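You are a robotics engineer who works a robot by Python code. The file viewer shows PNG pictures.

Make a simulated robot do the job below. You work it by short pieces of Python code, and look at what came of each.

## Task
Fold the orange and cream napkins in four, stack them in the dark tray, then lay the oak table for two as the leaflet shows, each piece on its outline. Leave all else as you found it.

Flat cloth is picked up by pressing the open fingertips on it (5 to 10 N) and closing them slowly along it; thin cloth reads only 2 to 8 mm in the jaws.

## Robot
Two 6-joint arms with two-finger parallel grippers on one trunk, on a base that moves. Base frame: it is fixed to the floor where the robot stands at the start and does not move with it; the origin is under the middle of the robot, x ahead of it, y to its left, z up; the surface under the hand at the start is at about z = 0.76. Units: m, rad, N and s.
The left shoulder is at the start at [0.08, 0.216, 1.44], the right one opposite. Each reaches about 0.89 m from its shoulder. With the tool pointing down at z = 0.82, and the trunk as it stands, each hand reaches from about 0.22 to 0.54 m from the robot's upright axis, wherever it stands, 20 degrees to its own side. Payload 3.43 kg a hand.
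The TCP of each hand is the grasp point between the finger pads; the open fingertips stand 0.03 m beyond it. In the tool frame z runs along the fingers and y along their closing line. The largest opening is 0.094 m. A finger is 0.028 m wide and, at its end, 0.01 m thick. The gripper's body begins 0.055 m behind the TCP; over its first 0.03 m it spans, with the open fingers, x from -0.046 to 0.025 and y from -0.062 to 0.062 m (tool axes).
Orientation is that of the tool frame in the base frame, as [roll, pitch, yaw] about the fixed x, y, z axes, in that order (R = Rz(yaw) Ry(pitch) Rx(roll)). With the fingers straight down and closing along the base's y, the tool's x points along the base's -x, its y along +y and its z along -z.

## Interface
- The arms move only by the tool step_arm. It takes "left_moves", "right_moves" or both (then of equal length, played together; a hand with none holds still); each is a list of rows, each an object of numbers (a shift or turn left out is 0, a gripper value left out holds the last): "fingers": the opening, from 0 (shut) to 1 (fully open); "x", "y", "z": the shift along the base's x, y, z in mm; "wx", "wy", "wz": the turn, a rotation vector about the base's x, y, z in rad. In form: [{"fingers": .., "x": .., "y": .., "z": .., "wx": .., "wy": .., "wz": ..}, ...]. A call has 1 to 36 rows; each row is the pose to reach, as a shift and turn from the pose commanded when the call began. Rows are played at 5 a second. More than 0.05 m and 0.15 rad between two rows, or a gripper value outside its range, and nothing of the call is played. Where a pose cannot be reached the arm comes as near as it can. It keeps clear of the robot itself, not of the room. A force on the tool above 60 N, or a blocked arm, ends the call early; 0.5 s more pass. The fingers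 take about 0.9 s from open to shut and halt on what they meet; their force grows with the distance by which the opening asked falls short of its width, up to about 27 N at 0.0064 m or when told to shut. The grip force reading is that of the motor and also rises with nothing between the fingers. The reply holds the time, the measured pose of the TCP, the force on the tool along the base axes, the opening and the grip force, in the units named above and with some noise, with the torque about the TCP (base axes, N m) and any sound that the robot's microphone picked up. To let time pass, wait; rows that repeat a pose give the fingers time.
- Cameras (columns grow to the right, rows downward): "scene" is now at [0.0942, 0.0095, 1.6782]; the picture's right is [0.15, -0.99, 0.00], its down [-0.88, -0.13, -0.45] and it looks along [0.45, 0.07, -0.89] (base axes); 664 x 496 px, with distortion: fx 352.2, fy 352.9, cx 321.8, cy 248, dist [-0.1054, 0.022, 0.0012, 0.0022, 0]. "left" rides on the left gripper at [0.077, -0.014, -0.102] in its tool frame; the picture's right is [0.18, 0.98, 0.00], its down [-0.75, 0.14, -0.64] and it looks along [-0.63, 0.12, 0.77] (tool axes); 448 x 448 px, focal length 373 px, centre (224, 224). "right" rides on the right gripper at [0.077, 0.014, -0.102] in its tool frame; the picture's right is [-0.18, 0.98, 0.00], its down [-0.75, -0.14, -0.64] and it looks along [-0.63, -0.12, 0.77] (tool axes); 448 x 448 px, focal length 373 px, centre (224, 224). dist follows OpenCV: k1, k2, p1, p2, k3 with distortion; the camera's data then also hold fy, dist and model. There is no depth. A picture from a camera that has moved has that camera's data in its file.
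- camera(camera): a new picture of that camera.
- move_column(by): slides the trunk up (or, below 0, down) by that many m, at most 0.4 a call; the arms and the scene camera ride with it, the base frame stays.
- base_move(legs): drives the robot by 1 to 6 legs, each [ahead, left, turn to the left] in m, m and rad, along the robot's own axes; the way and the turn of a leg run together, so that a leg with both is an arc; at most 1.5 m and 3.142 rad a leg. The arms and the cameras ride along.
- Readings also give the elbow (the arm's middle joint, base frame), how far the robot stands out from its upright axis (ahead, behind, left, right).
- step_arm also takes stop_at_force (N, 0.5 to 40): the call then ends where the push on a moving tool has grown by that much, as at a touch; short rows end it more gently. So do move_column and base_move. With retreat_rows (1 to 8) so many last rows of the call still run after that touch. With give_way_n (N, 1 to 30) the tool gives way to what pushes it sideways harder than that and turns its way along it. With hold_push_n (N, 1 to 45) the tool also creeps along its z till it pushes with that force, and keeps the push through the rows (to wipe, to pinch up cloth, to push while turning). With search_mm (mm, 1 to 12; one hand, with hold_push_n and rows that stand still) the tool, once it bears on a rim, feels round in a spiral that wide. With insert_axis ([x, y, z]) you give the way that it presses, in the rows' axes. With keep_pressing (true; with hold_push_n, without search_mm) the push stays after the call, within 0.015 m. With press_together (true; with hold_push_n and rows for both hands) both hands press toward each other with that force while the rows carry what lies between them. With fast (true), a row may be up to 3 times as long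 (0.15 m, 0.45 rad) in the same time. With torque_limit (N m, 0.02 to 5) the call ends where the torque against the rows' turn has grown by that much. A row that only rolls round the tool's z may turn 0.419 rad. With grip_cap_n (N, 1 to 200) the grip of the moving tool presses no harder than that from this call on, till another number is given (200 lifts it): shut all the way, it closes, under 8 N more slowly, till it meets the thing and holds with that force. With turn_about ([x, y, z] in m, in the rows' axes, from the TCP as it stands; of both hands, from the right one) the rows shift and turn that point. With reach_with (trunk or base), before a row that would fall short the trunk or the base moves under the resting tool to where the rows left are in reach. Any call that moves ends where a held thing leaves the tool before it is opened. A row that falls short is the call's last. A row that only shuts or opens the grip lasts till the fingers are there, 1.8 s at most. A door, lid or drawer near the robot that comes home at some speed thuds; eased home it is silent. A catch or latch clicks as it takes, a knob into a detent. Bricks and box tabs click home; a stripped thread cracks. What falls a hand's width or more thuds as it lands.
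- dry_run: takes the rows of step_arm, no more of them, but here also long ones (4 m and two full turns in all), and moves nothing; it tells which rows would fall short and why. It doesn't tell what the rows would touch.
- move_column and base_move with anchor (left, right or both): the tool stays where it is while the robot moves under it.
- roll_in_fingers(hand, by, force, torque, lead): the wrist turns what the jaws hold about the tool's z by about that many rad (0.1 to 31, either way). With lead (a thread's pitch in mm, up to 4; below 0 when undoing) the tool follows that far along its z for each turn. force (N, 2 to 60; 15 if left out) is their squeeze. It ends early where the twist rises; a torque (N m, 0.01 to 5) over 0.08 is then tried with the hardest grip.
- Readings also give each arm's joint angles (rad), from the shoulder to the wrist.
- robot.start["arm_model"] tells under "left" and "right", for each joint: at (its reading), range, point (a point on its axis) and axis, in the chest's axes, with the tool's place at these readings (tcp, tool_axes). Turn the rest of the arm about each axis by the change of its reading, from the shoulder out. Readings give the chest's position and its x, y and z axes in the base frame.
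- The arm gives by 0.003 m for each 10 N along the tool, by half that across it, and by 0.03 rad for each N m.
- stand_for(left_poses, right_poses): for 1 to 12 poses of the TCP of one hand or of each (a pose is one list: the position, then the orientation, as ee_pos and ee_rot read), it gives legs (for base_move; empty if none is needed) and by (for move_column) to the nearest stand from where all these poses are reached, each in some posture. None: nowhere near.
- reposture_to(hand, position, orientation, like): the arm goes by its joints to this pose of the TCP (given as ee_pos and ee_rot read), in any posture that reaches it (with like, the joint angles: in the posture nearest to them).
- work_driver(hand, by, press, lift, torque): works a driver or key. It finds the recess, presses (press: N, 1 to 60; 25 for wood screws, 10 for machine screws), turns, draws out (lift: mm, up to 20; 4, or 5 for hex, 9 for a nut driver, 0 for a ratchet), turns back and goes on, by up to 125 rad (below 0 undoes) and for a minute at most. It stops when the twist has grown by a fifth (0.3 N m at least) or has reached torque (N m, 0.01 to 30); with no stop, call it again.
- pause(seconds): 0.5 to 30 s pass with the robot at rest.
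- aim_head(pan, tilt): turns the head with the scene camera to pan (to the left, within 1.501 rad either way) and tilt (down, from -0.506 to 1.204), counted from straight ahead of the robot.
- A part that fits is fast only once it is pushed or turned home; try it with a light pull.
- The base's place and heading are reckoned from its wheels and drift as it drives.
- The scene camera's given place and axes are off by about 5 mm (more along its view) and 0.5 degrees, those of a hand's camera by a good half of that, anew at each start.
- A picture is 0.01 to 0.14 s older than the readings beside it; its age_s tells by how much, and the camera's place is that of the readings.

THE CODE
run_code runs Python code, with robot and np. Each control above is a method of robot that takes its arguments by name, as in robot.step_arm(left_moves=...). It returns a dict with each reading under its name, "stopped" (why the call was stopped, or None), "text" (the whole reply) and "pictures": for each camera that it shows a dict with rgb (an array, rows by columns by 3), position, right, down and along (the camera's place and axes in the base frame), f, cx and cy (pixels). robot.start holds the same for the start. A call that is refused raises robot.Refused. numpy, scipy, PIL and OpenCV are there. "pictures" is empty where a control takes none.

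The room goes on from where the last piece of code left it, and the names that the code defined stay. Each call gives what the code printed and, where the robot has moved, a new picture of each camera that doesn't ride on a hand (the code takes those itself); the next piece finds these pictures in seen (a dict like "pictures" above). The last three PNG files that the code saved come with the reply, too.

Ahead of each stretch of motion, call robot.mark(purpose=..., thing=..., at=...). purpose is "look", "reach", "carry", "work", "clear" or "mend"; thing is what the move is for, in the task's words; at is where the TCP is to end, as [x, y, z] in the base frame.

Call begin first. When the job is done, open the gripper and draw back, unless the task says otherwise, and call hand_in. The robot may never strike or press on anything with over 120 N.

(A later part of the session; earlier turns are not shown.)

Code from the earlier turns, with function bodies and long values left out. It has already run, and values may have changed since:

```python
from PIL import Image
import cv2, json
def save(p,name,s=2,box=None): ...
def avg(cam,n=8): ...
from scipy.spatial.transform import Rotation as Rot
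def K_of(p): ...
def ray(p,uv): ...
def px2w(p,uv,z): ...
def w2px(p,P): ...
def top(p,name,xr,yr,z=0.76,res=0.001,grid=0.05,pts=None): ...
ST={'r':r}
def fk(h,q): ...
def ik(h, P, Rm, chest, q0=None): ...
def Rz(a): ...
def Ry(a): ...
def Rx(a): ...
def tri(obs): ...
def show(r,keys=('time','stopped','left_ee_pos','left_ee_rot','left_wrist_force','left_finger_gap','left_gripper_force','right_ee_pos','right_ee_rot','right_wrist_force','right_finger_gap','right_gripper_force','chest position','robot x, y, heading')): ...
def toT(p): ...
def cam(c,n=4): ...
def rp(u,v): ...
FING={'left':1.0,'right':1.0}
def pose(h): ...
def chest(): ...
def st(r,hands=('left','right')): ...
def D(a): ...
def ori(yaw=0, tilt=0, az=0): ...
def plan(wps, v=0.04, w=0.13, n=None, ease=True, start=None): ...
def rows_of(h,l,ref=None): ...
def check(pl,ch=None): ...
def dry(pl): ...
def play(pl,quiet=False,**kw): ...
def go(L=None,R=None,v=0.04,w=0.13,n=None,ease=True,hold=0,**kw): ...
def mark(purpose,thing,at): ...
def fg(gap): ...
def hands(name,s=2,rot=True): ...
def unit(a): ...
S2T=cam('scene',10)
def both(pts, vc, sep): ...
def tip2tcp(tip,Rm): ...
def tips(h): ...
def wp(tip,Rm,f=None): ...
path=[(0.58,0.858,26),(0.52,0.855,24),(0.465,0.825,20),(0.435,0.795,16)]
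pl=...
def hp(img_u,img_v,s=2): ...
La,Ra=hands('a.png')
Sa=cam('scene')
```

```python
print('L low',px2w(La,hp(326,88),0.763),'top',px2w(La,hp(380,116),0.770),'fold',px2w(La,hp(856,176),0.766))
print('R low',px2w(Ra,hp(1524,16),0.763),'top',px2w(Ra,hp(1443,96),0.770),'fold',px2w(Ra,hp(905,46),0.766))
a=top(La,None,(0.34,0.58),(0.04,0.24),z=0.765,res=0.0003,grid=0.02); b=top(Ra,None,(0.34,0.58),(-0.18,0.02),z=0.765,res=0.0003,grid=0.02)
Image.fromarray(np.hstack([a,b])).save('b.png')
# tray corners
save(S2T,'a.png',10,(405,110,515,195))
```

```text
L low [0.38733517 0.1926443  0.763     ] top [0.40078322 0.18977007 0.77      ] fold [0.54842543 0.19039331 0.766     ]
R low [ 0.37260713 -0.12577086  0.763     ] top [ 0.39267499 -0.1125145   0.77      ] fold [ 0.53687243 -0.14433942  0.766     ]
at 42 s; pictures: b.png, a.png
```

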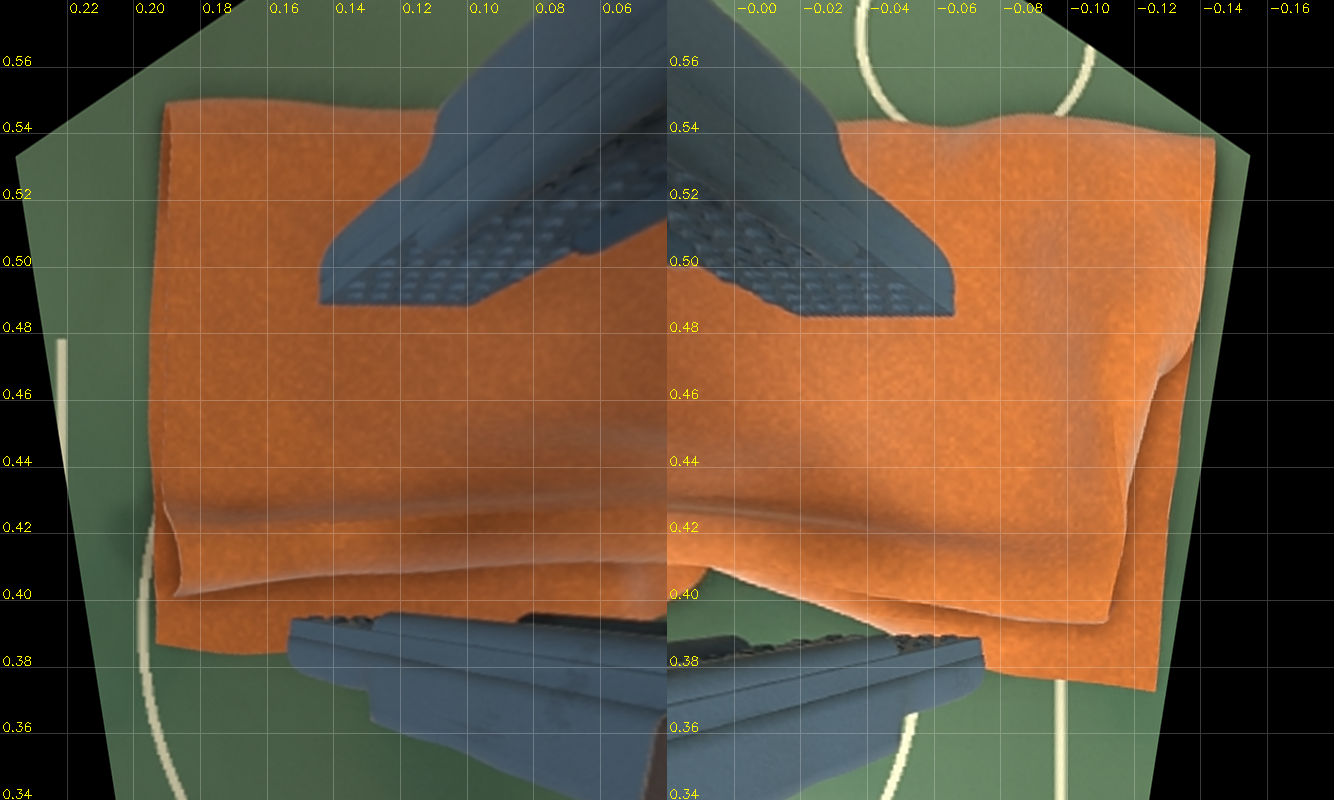

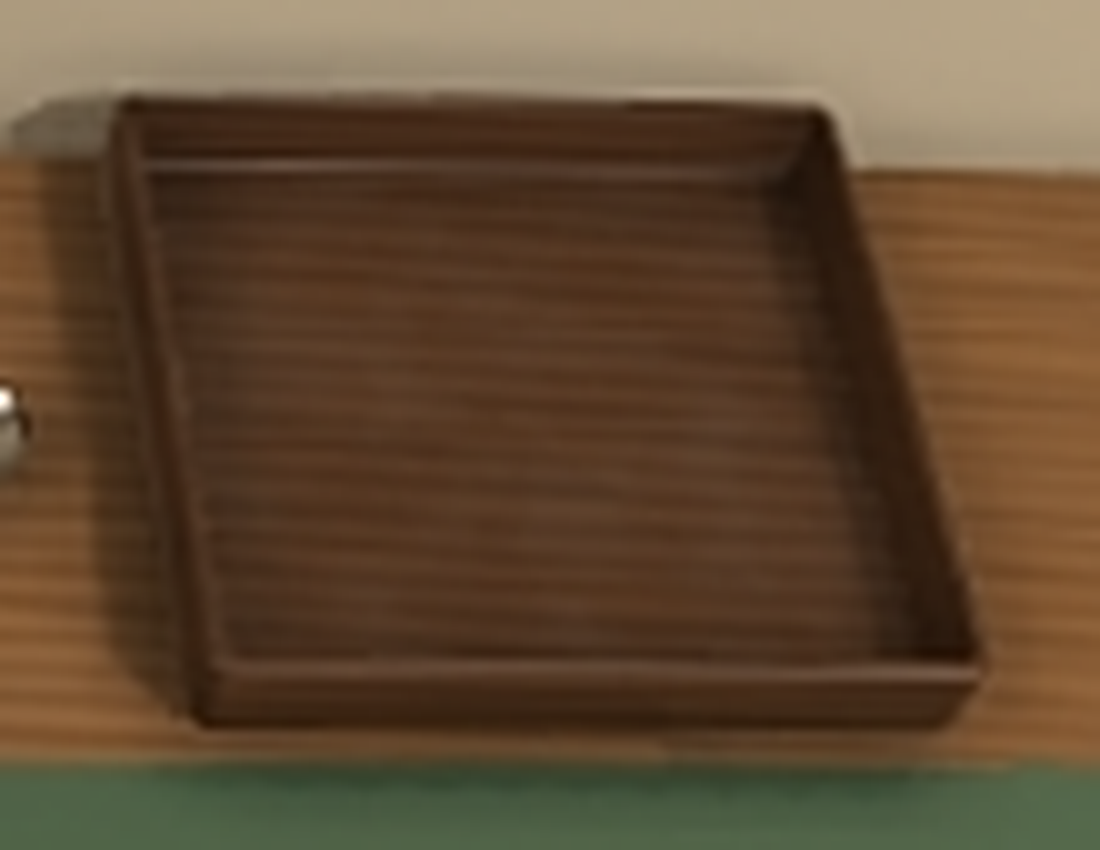

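```python
def cp(u,v,box,s): return np.array([box[0]+u/s-0.5+0.5/s,box[1]+v/s-0.5+0.5/s])
bx=(405,110)
print('base',px2w(S2T,cp(197,727,bx,10),0.76).round(3),px2w(S2T,cp(942,730,bx,10),0.76).round(3))
for z in (0.785,0.79,0.795,0.80): print(z,[px2w(S2T,cp(*q,bx,10),z).round(3)[:2].tolist() for q in ((200,665),(988,665),(115,95),(830,105))])
for z in (0.765,0.77): print('floor far',px2w(S2T,cp(150,170,bx,10),z).round(3),px2w(S2T,cp(770,185,bx,10),z).round(3))
def segd(a,b,c,d):
    t=np.linspace(0,1,25)[:,None]; A=a+(b-a)*t; B=c+(d-c)*t
    return np.min(np.linalg.norm(A[:,None]-B[None],axis=2))
def links(h,q,ch):
    p,Rm,pts=fk(h,q); Rc=Rz(ch[3]); c=np.array(ch[:3]); w=lambda x:Rc@x+c
    return dict(fore=(w(pts[3]),w(pts[5])),hand=(w(pts[5]),w(p-0.06*Rm[:,2])))
def clear(PL,RL,PR,RR,ch):
    ql,el,_=ik('left',PL,RL,ch,ST['r']['left_joint angles']); qr,er,_=ik('right',PR,RR,ch,ST['r']['right_joint angles'])
    a=links('left',ql,ch); b=links('right',qr,ch)
    return round(el,4),round(er,4),{k1+'-'+k2:round(segd(*a[k1],*b[k2]),3) for k1 in a for k2 in b},np.round(ql,2).tolist(),np.round(qr,2).tolist()
for ch in [(0,0,1.44,0),(0,0,1.33,0),(0,0.1,1.33,0),(0,0.15,1.36,0),(0,0.15,1.36,-0.3)]:
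    print(ch,clear([0.41,0.178,0.793],ori(0),[0.53,0.178,0.793],ori(180),ch))
```

```text
base [ 0.727 -0.325  0.76 ] [ 0.73  -0.569  0.76 ]
0.785 [[0.733, -0.32], [0.737, -0.575], [0.969, -0.324], [0.973, -0.576]]
0.79 [[0.729, -0.319], [0.734, -0.572], [0.965, -0.322], [0.968, -0.573]]
0.795 [[0.726, -0.317], [0.73, -0.569], [0.96, -0.32], [0.963, -0.569]]
0.8 [[0.722, -0.315], [0.726, -0.565], [0.955, -0.318], [0.958, -0.566]]
floor far [ 0.955 -0.339  0.765] [ 0.954 -0.558  0.765]
floor far [ 0.95  -0.337  0.77 ] [ 0.949 -0.555  0.77 ]
(0, 0, 1.44, 0) (np.float64(0.0), np.float64(0.0475), {'fore-fore': np.float64(0.087), 'fore-hand': np.float64(0.086), 'hand-fore': np.float64(0.087), 'hand-hand': np.float64(0.086)}, [-0.11, -0.04, 0.0, 1.48, 0.0, -1.44, 0.11], [-0.72, 0.81, 0.0, 0.22, 0.0, -0.89, -2.42])
(0, 0, 1.33, 0) (np.float64(0.0), np.float64(0.0002), {'fore-fore': np.float64(0.09), 'fore-hand': np.float64(0.12), 'hand-fore': np.float64(0.09), 'hand-hand': np.float64(0.12)}, [-0.11, -0.06, 0.0, 1.85, 0.0, -1.79, 0.11], [-0.72, 0.96, 0.0, 0.22, 0.0, -1.18, -2.42])
(0, 0.1, 1.33, 0) (np.float64(0.0), np.float64(0.0), {'fore-fore': np.float64(0.067), 'fore-hand': np.float64(0.12), 'hand-fore': np.float64(0.067), 'hand-hand': np.float64(0.12)}, [-0.39, 0.01, 0.0, 1.77, 0.0, -1.78, 0.39], [-0.58, 0.55, 0.0, 1.0, -0.0, -1.55, -2.56])
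(0, 0.15, 1.36, 0) (np.float64(0.0), np.float64(0.0), {'fore-fore': np.float64(0.06), 'fore-hand': np.float64(0.12), 'hand-fore': np.float64(0.06), 'hand-hand': np.float64(0.12)}, [-0.52, 0.06, 0.0, 1.61, 0.0, -1.68, 0.52], [-0.5, 0.47, 0.0, 1.04, -0.0, -1.51, -2.65])
(0, 0.15, 1.36, -0.3) (np.float64(0.0), np.float64(0.0), {'fore-fore': np.float64(0.073), 'fore-hand': np.float64(0.12), 'hand-fore': np.float64(0.073), 'hand-hand': np.float64(0.12)}, [-0.22, -0.13, 0.0, 1.82, 0.0, -1.69, 0.52], [-0.76, 0.84, 0.0, 0.36, 0.0, -1.2, -2.68])
at 42 s; pictures: none, as the robot has not moved
```

```python
pl=plan({'left':[([0.412,0.177,0.835],ori(0),fg(0.055))],'right':[([0.50,0.03,0.87],ori(178),fg(0.055))]})
check(pl); dry(pl)
mark('reach','orange napkin, short edge',[0.412,0.177,0.795])
r=play(pl)
La,Ra=hands('a.png'); top(La,'b.png',(0.34,0.58),(0.04,0.26),z=0.765,res=0.0003,grid=0.02)
```

```text
check left rows 14 worst 0.0000 bad [] min elbow z 1.08 max joint step 0.13 q_end [-0.11, -0.06, 0.0, 1.63, 0.0, -1.58, 0.12]
check right rows 14 worst 0.0000 bad [] min elbow z 1.08 max joint step 0.11 q_end [-0.53, 0.38, 0.0, 1.17, -0.0, -1.55, -2.58]
every row is in reach
t=45.7 stopped=None chest=[-0.0, 0.0, 1.439, -0.001]
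  L p=[0.4116, 0.1772, 0.8344] z=[0.004, -0.002, -1.0] y=[0.0, 1.0, -0.002] F=[0.7, 0.1, 2.2] M=[-0.13, 0.0, 0.05] gap=0.0543 grip=0.1 elbowz=1.07
  R p=[0.4998, 0.0304, 0.87] z=[0.003, -0.001, -1.0] y=[-0.034, -0.999, 0.0] F=[0.1, -0.1, -1.7] M=[0.26, 0.05, -0.01] gap=0.0542 grip=0.1 elbowz=1.12
at 46 s; pictures: scene, a.png, b.png
```

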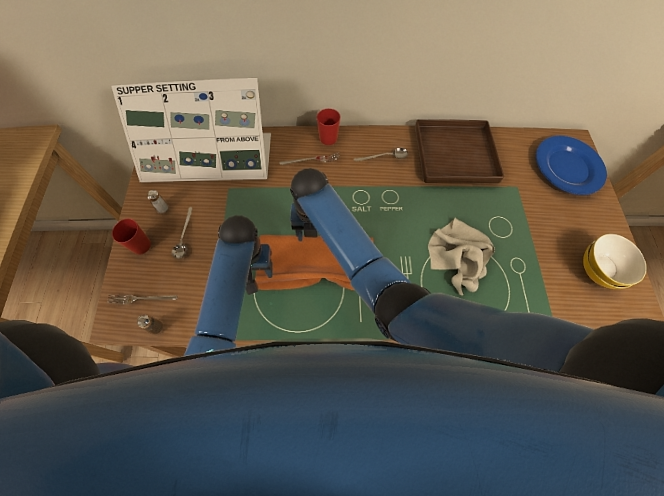

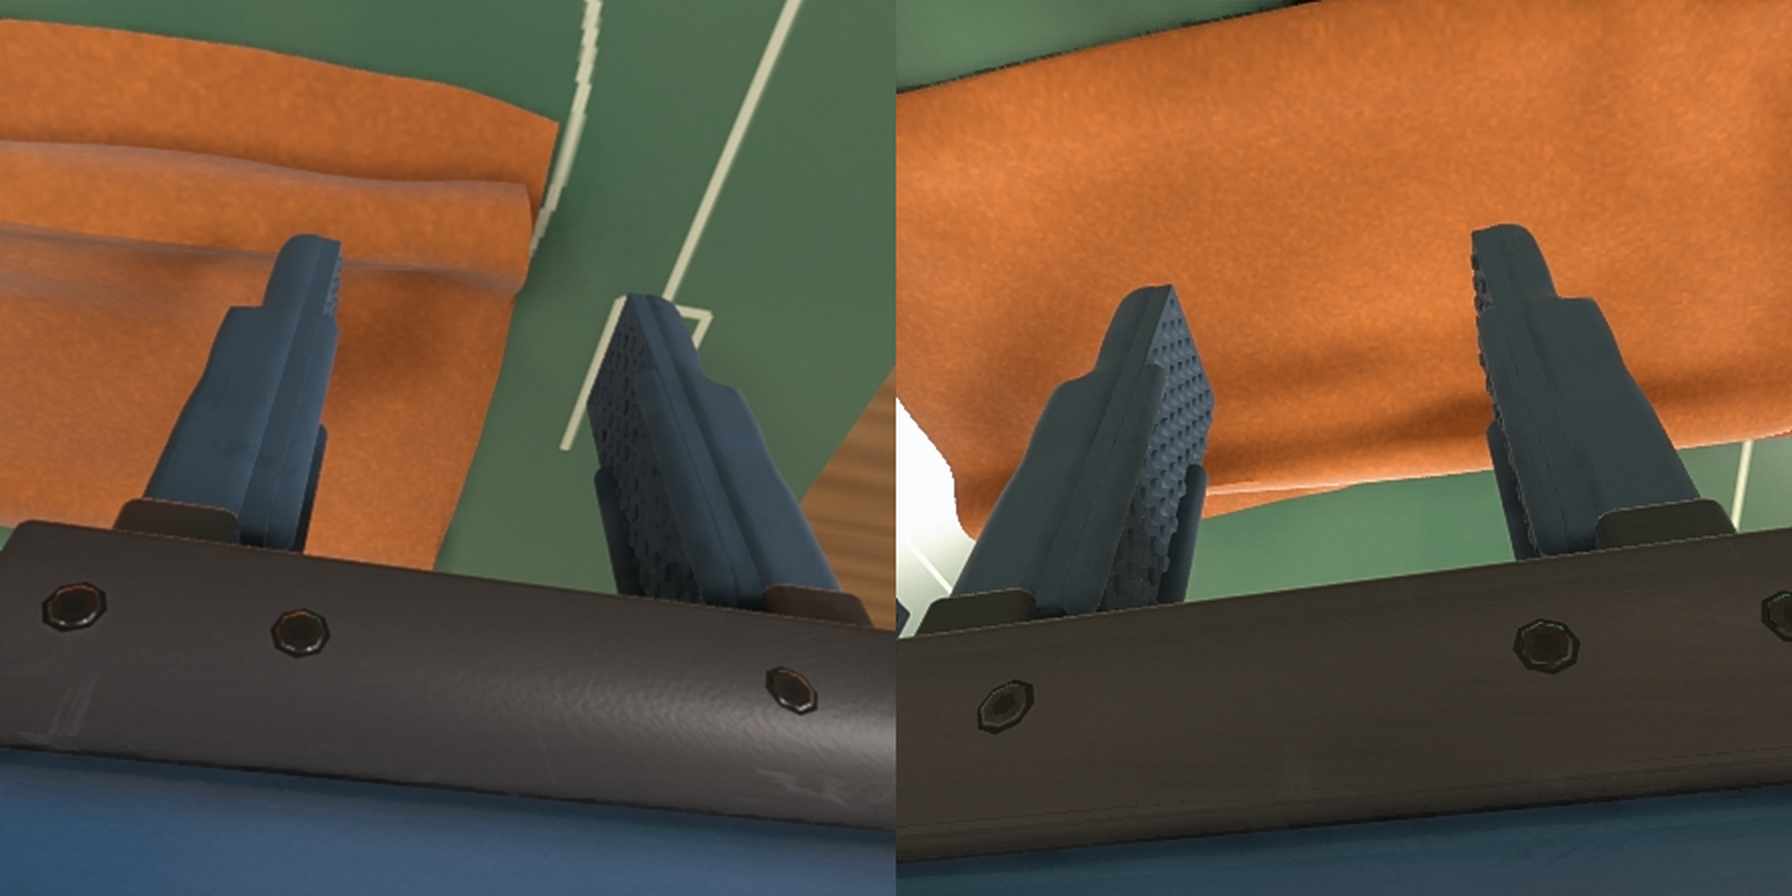

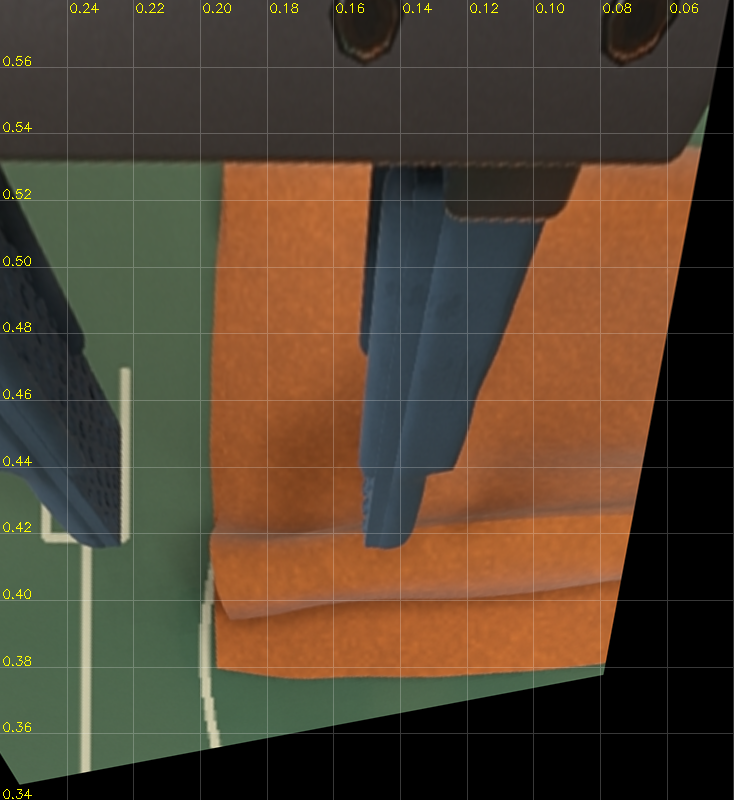

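```python
ALL=[]
def keep(p,c):
    p=dict(p); p['cam']=c; p['base']=list(ST['r']['robot x, y, heading']); p['t']=ST['r']['time']
    if c!='scene': p['tcp'],p['Rm']=pose(c); p['gap']=ST['r'][c+'_finger_gap']
    ALL.append(p); return p
def cam(c,n=4): return keep(toT(avg(c,n)),c)
La,Ra=cam('left'),cam('right')
ims=[]
for p in (La,Ra):
    im=cv2.resize(p['rgb'],None,fx=4,fy=4,interpolation=cv2.INTER_CUBIC)
    for sy in (-1,1):
        for sx in (-1,1):
            q=w2px(p,p['tcp']+p['Rm']@np.array([sx*0.014,sy*p['gap']/2,0.03])); print(p['cam'],sx,sy,q.round(1))
            cv2.circle(im,(int(q[0]*4+1.5),int(q[1]*4+1.5)),4,(255,0,255),1)
    ims.append(im[380:1000,400:1500])
Image.fromarray(np.vstack(ims)).save('a.png')
```

```text
left -1 -1 [155.9 181.8]
left 1 -1 [161.1 120. ]
left -1 1 [280.3 201.1]
left 1 1 [300.3 144.3]
right -1 -1 [169.7 200.2]
right 1 -1 [150.  143.6]
right -1 1 [293.6 181.2]
right 1 1 [288.7 119.6]
at 46 s; pictures: a.png
```

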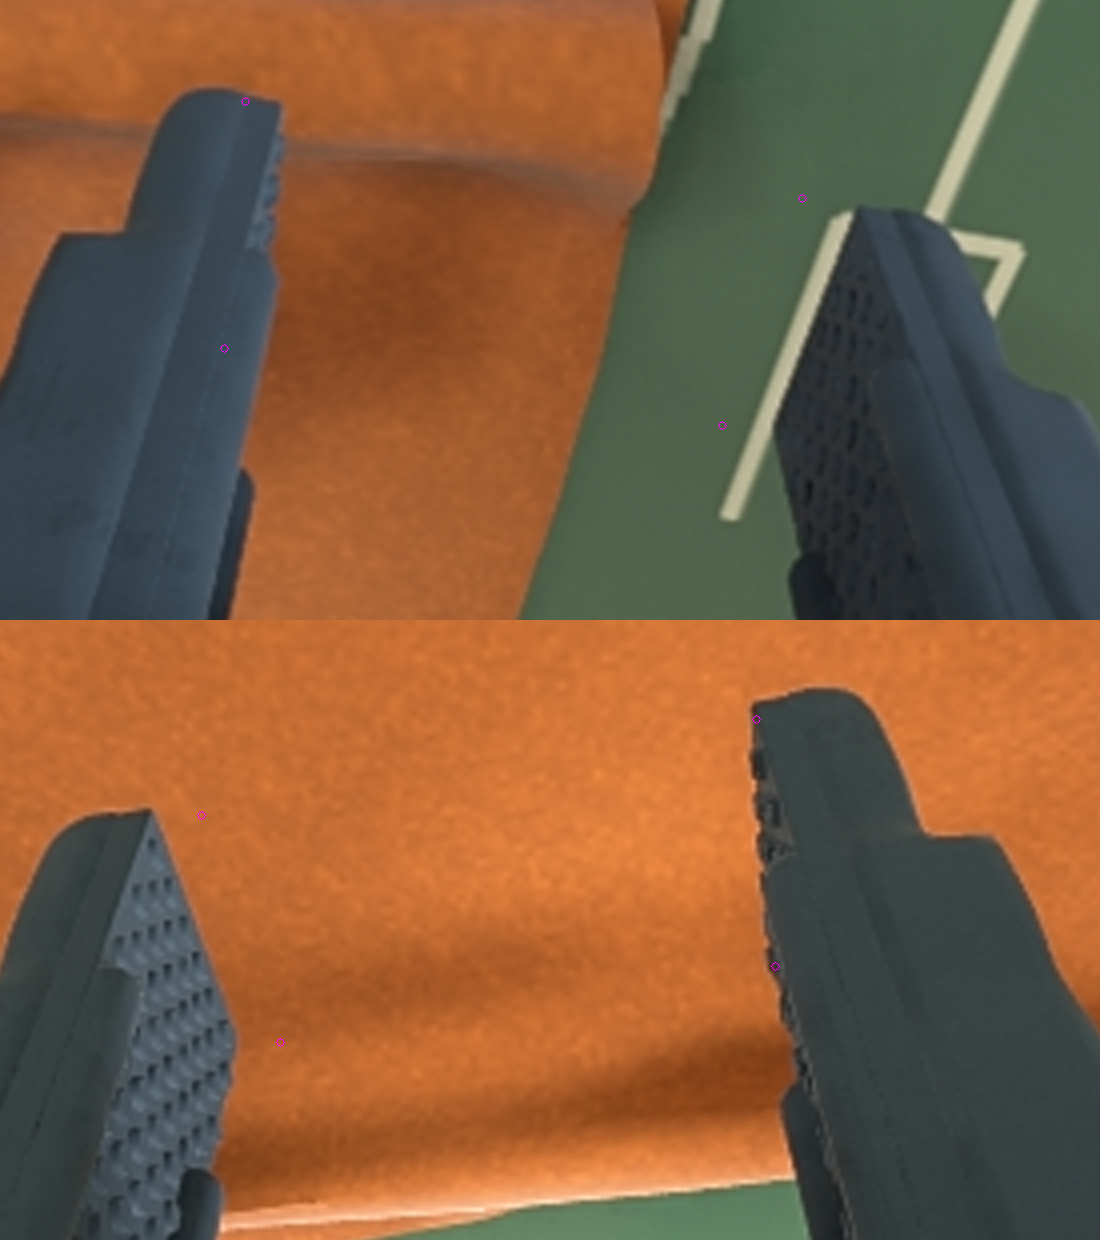

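```python
CORR={'left':dict(t=np.array([-0.0040,-0.0003,0.]),r=np.zeros(3)),'right':dict(t=np.array([0.0027,0.0010,0.]),r=np.zeros(3)),'scene':dict(t=np.array([-0.008,-0.001,0.]),r=np.zeros(3))}
def fix(p,c=None,corr=None):
    c=c or p['cam']; q=dict(p); raw=p.get('raw') or {k:np.array(p[k]) for k in ('position','right','down','along')}; q['raw']=raw
    k=(corr or CORR)[c]; A=np.c_[raw['right'],raw['down'],raw['along']]
    q['position']=raw['position']+A@k['t']; B=A@Rot.from_rotvec(k['r']).as_matrix()
    q['right'],q['down'],q['along']=B[:,0],B[:,1],B[:,2]; return q
def cam(c,n=4): return fix(keep(toT(avg(c,n)),c))
def probe(h,poses):
    rows=rows_of(h,[(np.array(p,float),Rm,0) for p,Rm in poses]); print(robot.dry_run(**{h+'_moves':rows})['text'])
for z in (0.74,0.85,0.95):
    print('z',z); probe('right',[([0.35,-0.1,z],ori(90))]+[([u,0.0,z],ori(90)) for u in np.arange(0.30,0.0,-0.02)])
```

```text
z 0.74
right hand would fall short: row 8, 9, 10, 11, 12, 13, 14, 15, 16 (row 8: the arm would meet the robot's body; short by 0.014 m and 0.0 rad; no clear posture reaches the last pose from here; it does with the base -0.141 m ahead and 0.141 to the left; with reach_with the robot looks for a place from which the rows are in reach)
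z 0.85
right hand would fall short: row 8, 9, 10, 11, 12, 13, 14, 15, 16 (row 8: the arm would meet the robot's body; short by 0.014 m and 0.0 rad; no clear posture reaches the last pose from here; it does with the base -0.141 m ahead and 0.141 to the left; with reach_with the robot looks for a place from which the rows are in reach)
z 0.95
right hand would fall short: row 8, 9, 10, 11, 12, 13, 14, 15, 16 (row 8: the arm would meet the robot's body; short by 0.014 m and 0.0 rad; no clear posture reaches the last pose from here; it does with the base -0.141 m ahead and 0.141 to the left; with reach_with the robot looks for a place from which the rows are in reach)
at 46 s; pictures: scene
```

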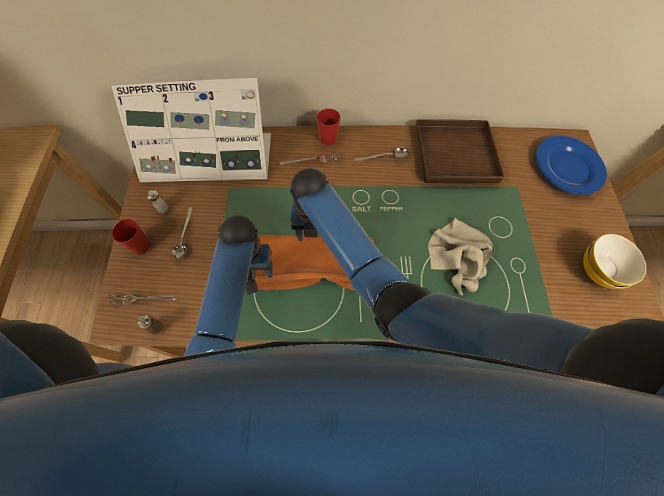

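```python
for z in (0.70,0.78,0.9):
    Rm=ori(180,45,180)
    print('z',z); probe('right',[([0.35,-0.1,z],Rm)]+[([u,0.0,z],Rm) for u in np.arange(0.24,-0.06,-0.02)])
for z in (0.70,0.78):
    Rm=ori(180)
    print('z',z); probe('right',[([0.35,-0.1,z],Rm)]+[([u,0.0,z],Rm) for u in np.arange(0.24,-0.06,-0.02)])
```

```text
z 0.7
right hand would fall short: row 1, 2, 3, 4, 8, 9, 10, 11, 12, 13, 14, 15, 16 (row 1: the arm is stretched; short by 0.076 m and 0.244 rad; no clear posture reaches the last pose from here; it does with the base 0.0 m ahead and 0.2 to the left; with reach_with the robot looks for a place from which the rows are in reach)
z 0.78
right hand would fall short: row 8, 9, 10, 11, 12, 13, 14, 15, 16 (row 8: the arm would meet the robot's body; short by 0.006 m and 0.0 rad; no clear posture reaches the last pose from here; it does with the base 0.0 m ahead and 0.2 to the left; with reach_with the robot looks for a place from which the rows are in reach)
z 0.9
right hand would fall short: row 1, 2, 3, 4, 5, 6, 7, 8, 9, 10, 11, 12, 13, 14, 15, 16 (row 1: joint 5 at its end (1 is at the shoulder); short by 0.084 m and 0.332 rad; no clear posture reaches the last pose from here; it does with the base 0.0 m ahead and 0.2 to the left; with reach_with the robot looks for a place from which the rows are in reach)
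z 0.7
right hand would fall short: row 5, 6, 7, 8, 9, 10, 11, 12, 13, 14, 15, 16 (row 5: the arm would meet the robot's body; short by 0.014 m and 0.0 rad; no clear posture reaches the last pose from here; it does with the base 0.0 m ahead and 0.2 to the left; with reach_with the robot looks for a place from which the rows are in reach)
z 0.78
right hand would fall short: row 5, 6, 7, 8, 9, 10, 11, 12, 13, 14, 15, 16 (row 5: the arm would meet the robot's body; short by 0.014 m and 0.0 rad; no clear posture reaches the last pose from here; it does with the base 0.0 m ahead and 0.2 to the left; with reach_with the robot looks for a place from which the rows are in reach)
at 46 s; pictures: scene
```

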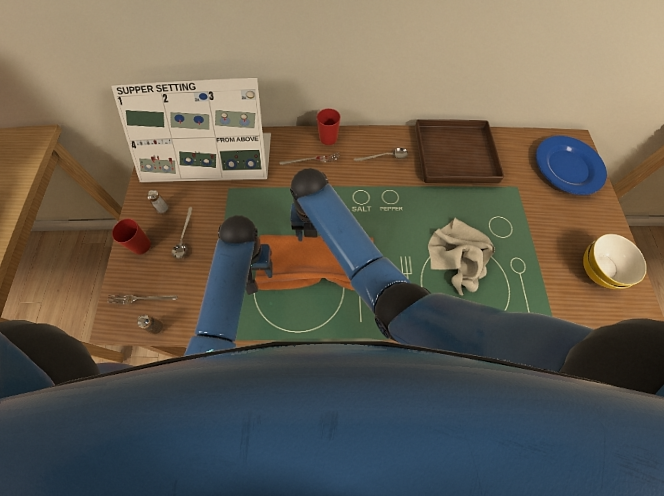

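```python
for ch in [(0.07,0,1.36,0),(0.07,0,1.38,0)]:
    print(ch,clear([0.408,0.177,0.793],ori(0),[0.528,0.176,0.793],ori(180),ch))
    print(ch,clear(tip2tcp([0.408,0.177,0.77],ori(0,15,-40)),ori(0,15,-40),[0.528,0.176,0.793],ori(180),ch))
mark('reach','orange napkin, short edge',[0.408,0.177,0.795])
r=robot.base_move(legs=[[0.07,0,0]],anchor='both'); st(r)
r=robot.move_column(by=-0.07,anchor='both'); st(r)
La,Ra=cam('left'),cam('right'); top(La,'b.png',(0.34,0.58),(0.04,0.26),z=0.765,res=0.0003,grid=0.02)
```

```text
(0.07, 0, 1.36, 0) (np.float64(0.0), np.float64(0.0), {'fore-fore': np.float64(0.09), 'fore-hand': np.float64(0.12), 'hand-fore': np.float64(0.09), 'hand-hand': np.float64(0.12)}, [-0.15, -0.26, 0.0, 1.94, 0.0, -1.68, 0.15], [-0.8, 0.6, 0.0, 0.81, 0.0, -1.42, -2.34])
(0.07, 0, 1.36, 0) (np.float64(0.0), np.float64(0.0), {'fore-fore': np.float64(0.15), 'fore-hand': np.float64(0.171), 'hand-fore': np.float64(0.149), 'hand-hand': np.float64(0.139)}, [0.0, -0.4, 0.0, 2.04, 0.17, -1.44, -0.01], [-0.8, 0.6, 0.0, 0.81, 0.0, -1.42, -2.34])
(0.07, 0, 1.38, 0) (np.float64(0.0), np.float64(0.0), {'fore-fore': np.float64(0.092), 'fore-hand': np.float64(0.12), 'hand-fore': np.float64(0.092), 'hand-hand': np.float64(0.12)}, [-0.15, -0.26, 0.0, 1.88, 0.0, -1.62, 0.15], [-0.8, 0.64, 0.0, 0.69, 0.0, -1.33, -2.34])
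(0.07, 0, 1.38, 0) (np.float64(0.0), np.float64(0.0), {'fore-fore': np.float64(0.151), 'fore-hand': np.float64(0.171), 'hand-fore': np.float64(0.151), 'hand-hand': np.float64(0.139)}, [0.0, -0.4, 0.0, 1.98, 0.17, -1.38, -0.02], [-0.8, 0.64, 0.0, 0.69, 0.0, -1.33, -2.34])
t=48.0 stopped=None chest=[0.069, -0.001, 1.439, 0.001]
  L p=[0.4116, 0.1766, 0.8348] z=[0.004, -0.002, -1.0] y=[0.0, 1.0, -0.002] F=[0.6, 1.2, 0.4] M=[-0.17, 0.0, -0.02] gap=0.0543 grip=0.0 elbowz=1.08
  R p=[0.4992, 0.0307, 0.87] z=[0.002, -0.002, -1.0] y=[-0.034, -0.999, 0.002] F=[1.5, 0.7, -1.5] M=[0.15, 0.34, -0.09] gap=0.0542 grip=0.0 elbowz=1.09
t=49.5 stopped=None chest=[0.071, -0.0, 1.369, 0.001]
  L p=[0.4119, 0.1768, 0.8348] z=[0.004, -0.002, -1.0] y=[0.0, 1.0, -0.002] F=[-0.5, 0.2, 0.9] M=[-0.17, -0.22, -0.05] gap=0.0543 grip=0.1 elbowz=1.01
  R p=[0.5001, 0.0307, 0.8697] z=[0.002, -0.002, -1.0] y=[-0.034, -0.999, 0.002] F=[1.1, 1.5, -0.4] M=[-0.09, 0.28, -0.06] gap=0.0542 grip=0.0 elbowz=1.02
at 50 s; pictures: scene, b.png
```

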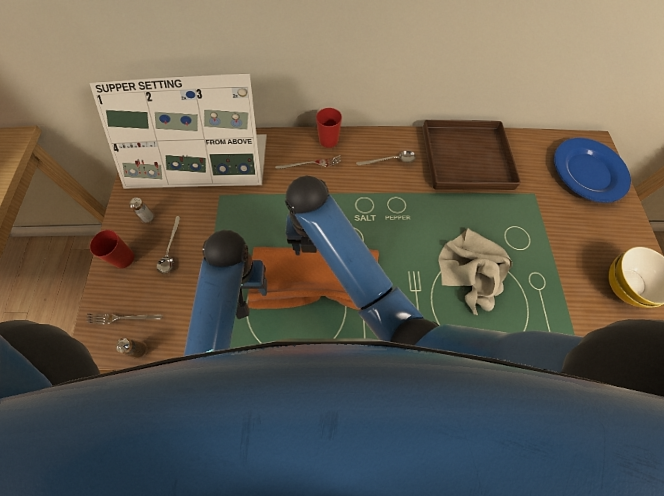

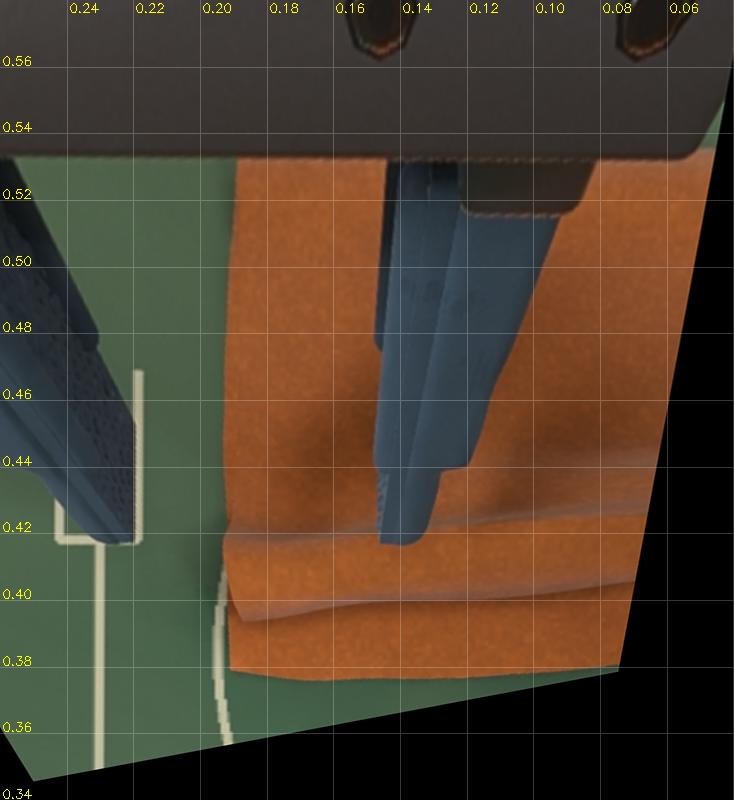

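```python
def pinch(hs,z=0.7935,push=8,steps=5):
    pl={}
    for h in hs:
        p,Rm=pose(h); p=p.copy(); p[2]=z if not isinstance(z,dict) else z[h]
        pl[h]=[(p,Rm,FING[h])]*5+[(p,Rm,f) for f in np.linspace(FING[h],0,steps+1)[1:]]+[(p,Rm,0)]*2
    return play(pl,hold_push_n=push)
r=go(L=[([0.407,0.163,0.799],ori(0),fg(0.042))],v=0.015)
mark('work','orange napkin, pinch both layers',[0.407,0.163,0.793])
r=pinch(['left'])
La,Ra=hands('a.png')
```

```text
t=50.8 stopped=None chest=[0.07, -0.001, 1.369, 0.001]
  L p=[0.4072, 0.1631, 0.799] z=[0.002, -0.0, -1.0] y=[0.0, 1.0, -0.0] F=[-1.5, 0.7, 2.8] M=[-0.07, -0.15, -0.18] gap=0.0413 grip=0.1 elbowz=1.01
t=54.8 stopped=None chest=[0.07, -0.001, 1.369, 0.001]
  L p=[0.4076, 0.1628, 0.7921] z=[-0.002, -0.004, -1.0] y=[0.002, 1.0, -0.004] F=[-1.4, -1.0, 7.3] M=[-0.3, -0.07, -0.21] gap=0.0021 grip=25.4 elbowz=1.01
at 55 s; pictures: scene, a.png
```

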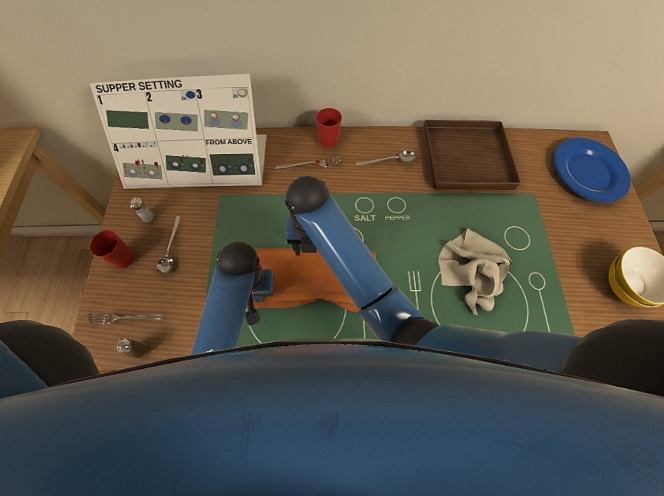

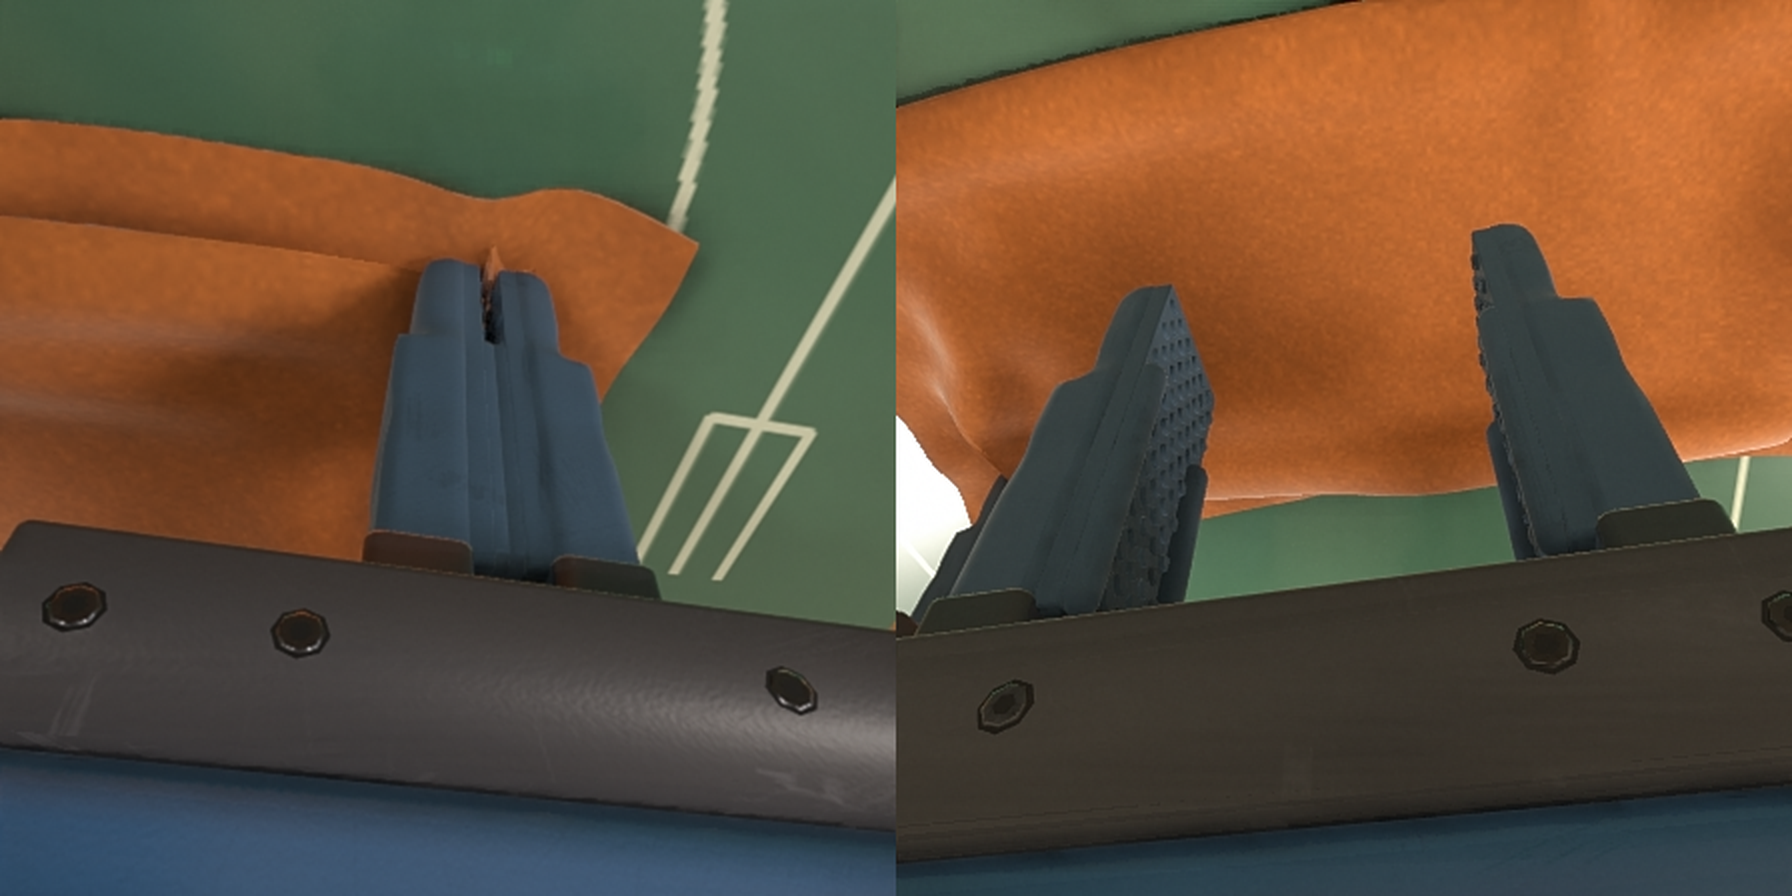

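```python
mark('work','orange napkin, lift the pinched corner',[0.397,0.168,0.812])
r=go(L=[([0.397,0.168,0.812],ori(0),0)],v=0.01)
La,Ra=hands('a.png')
```

```text
t=56.1 stopped=None chest=[0.07, -0.001, 1.369, 0.001]
  L p=[0.3965, 0.1677, 0.8095] z=[0.003, 0.004, -1.0] y=[0.002, 1.0, 0.004] F=[1.1, 0.3, 0.3] M=[-0.22, 0.18, -0.14] gap=0.0021 grip=25.7 elbowz=1.01
at 56 s; pictures: scene, a.png
```

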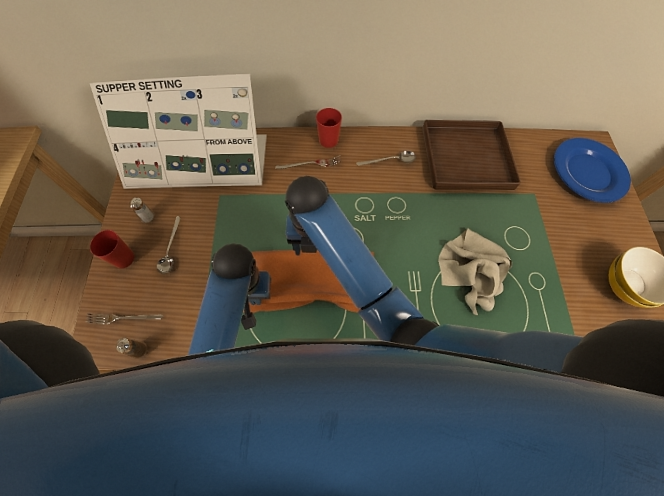

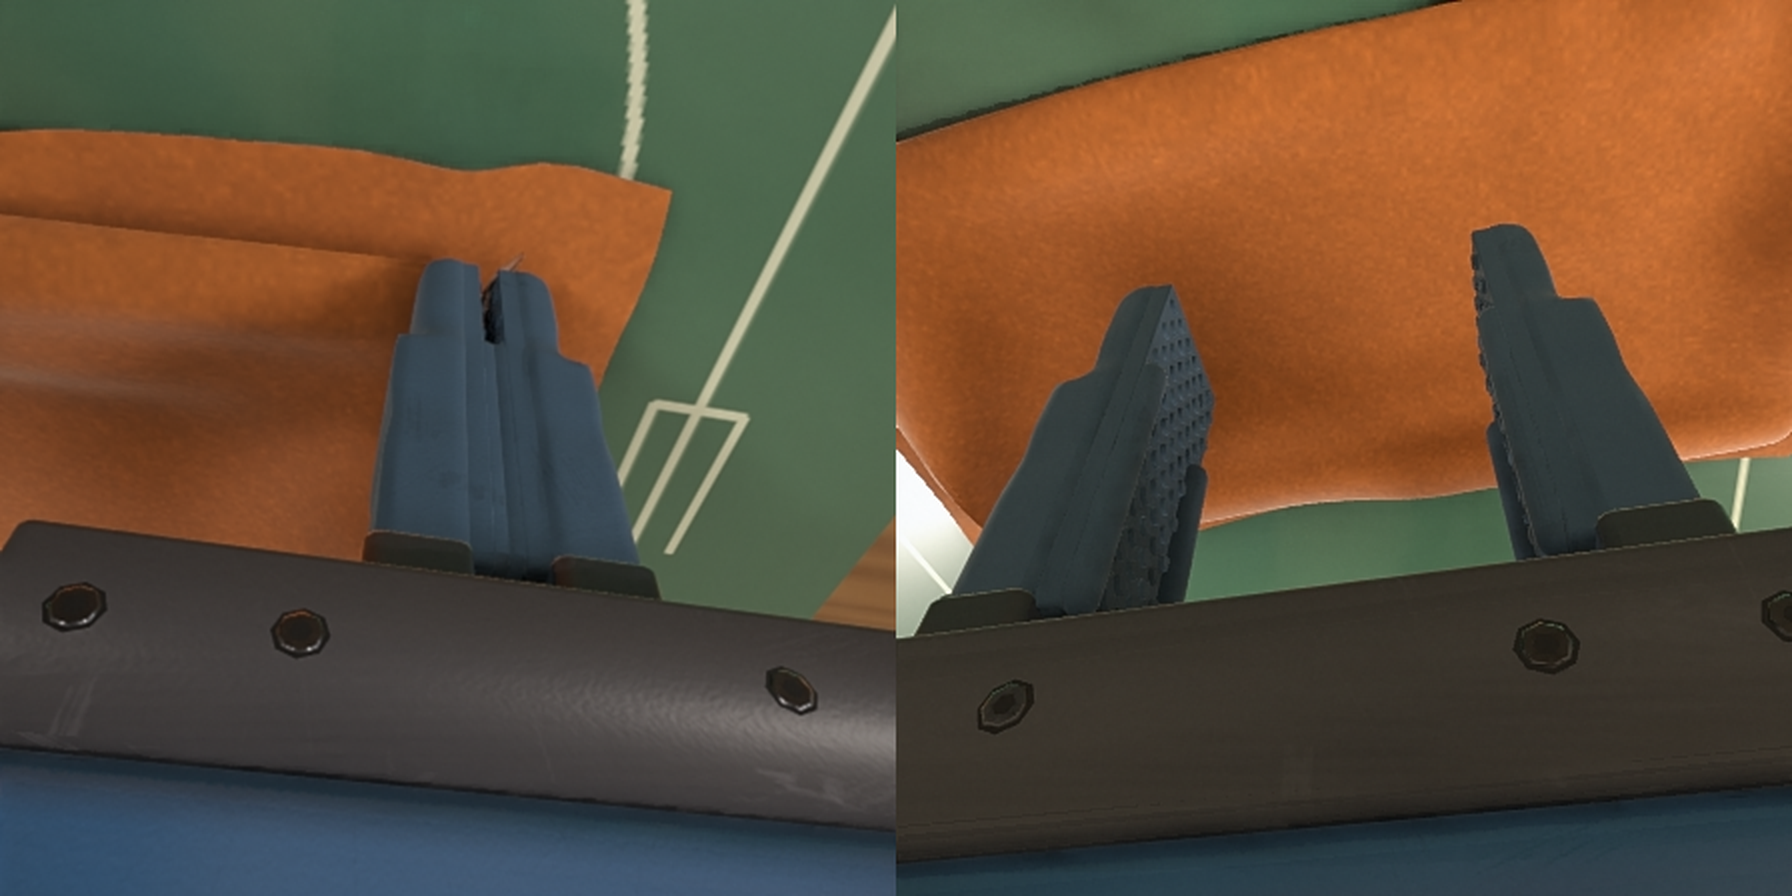

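```python
print('low corner',px2w(La,hp(671,191),0.762))
mark('mend','orange napkin, grip both layers anew',[0.397,0.186,0.793])
r=go(L=[([0.395,0.172,0.801],ori(0),0),([0.395,0.176,0.803],ori(0),fg(0.04)),([0.396,0.186,0.815],ori(0),fg(0.058))],v=0.006)
La,Ra=hands('a.png'); top(La,'b.png',(0.34,0.58),(0.04,0.26),z=0.763,res=0.0003,grid=0.02)
```

```text
low corner [0.36794679 0.2037335  0.762     ]
t=57.8 stopped=None chest=[0.07, -0.001, 1.369, 0.001]
  L p=[0.3961, 0.1863, 0.8146] z=[-0.005, 0.002, -1.0] y=[-0.005, 1.0, 0.002] F=[-0.5, -0.7, 1.1] M=[0.06, -0.0, -0.19] gap=0.0585 grip=0.1 elbowz=1.01
at 58 s; pictures: scene, a.png, b.png
```

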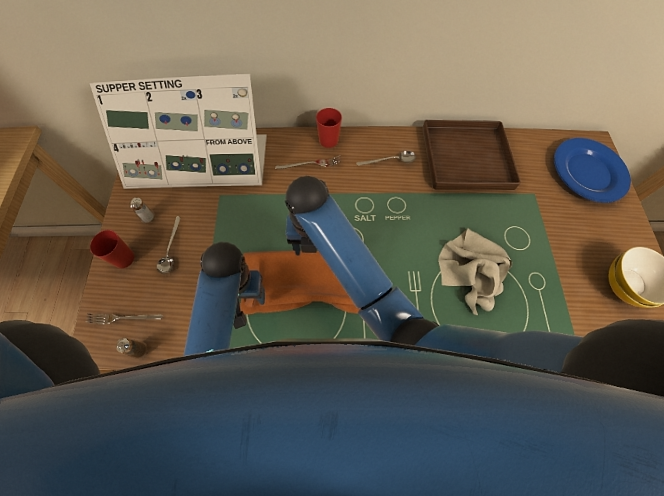

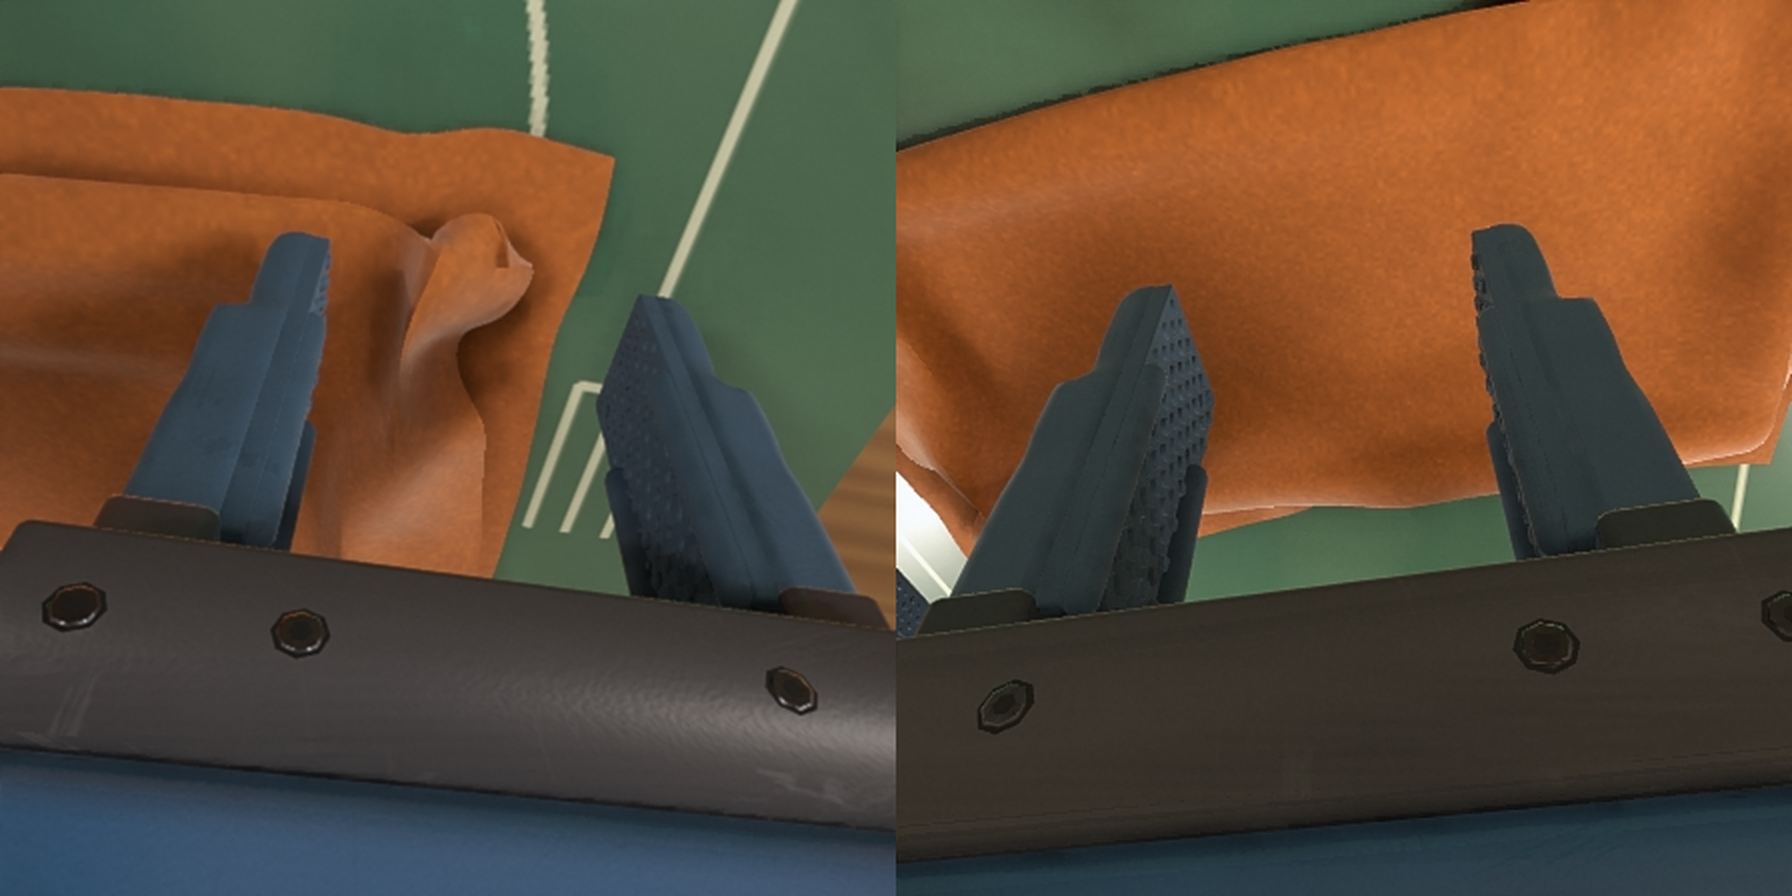

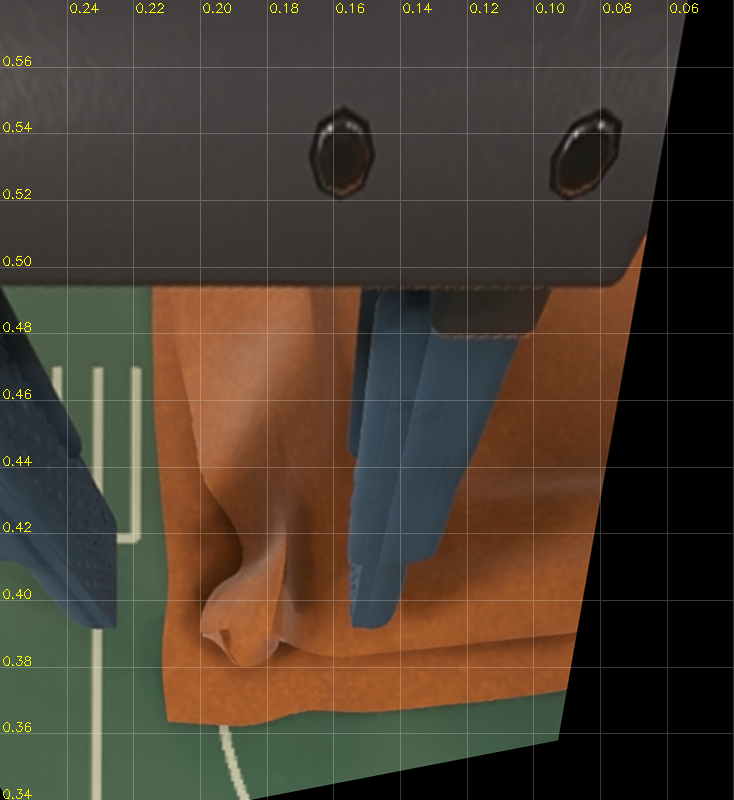

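```python
Rm=ori(0,1.5,-90)
r=go(L=[wp([0.393,0.191,0.768],Rm,fg(0.058))],v=0.012)
mark('work','orange napkin, pinch both layers',[0.393,0.191,0.793])
r=pinch(['left'],z=0.793,push=9)
La,Ra=hands('a.png')
```

```text
t=58.9 stopped=None chest=[0.07, -0.001, 1.369, 0.001]
  L p=[0.3927, 0.1922, 0.7985] z=[0.004, -0.027, -1.0] y=[0.003, 1.0, -0.027] F=[0.9, 0.2, 2.1] M=[-0.03, 0.1, -0.01] gap=0.0585 grip=0.2 elbowz=1.01
t=62.4 stopped=None chest=[0.07, -0.001, 1.369, 0.003]
  L p=[0.3934, 0.1916, 0.7917] z=[0.005, -0.034, -0.999] y=[-0.0, 0.999, -0.034] F=[-2.2, -0.7, 9.2] M=[-0.16, -0.07, 0.02] gap=0.0106 grip=25.1 elbowz=1.01
at 62 s; pictures: scene, a.png
```

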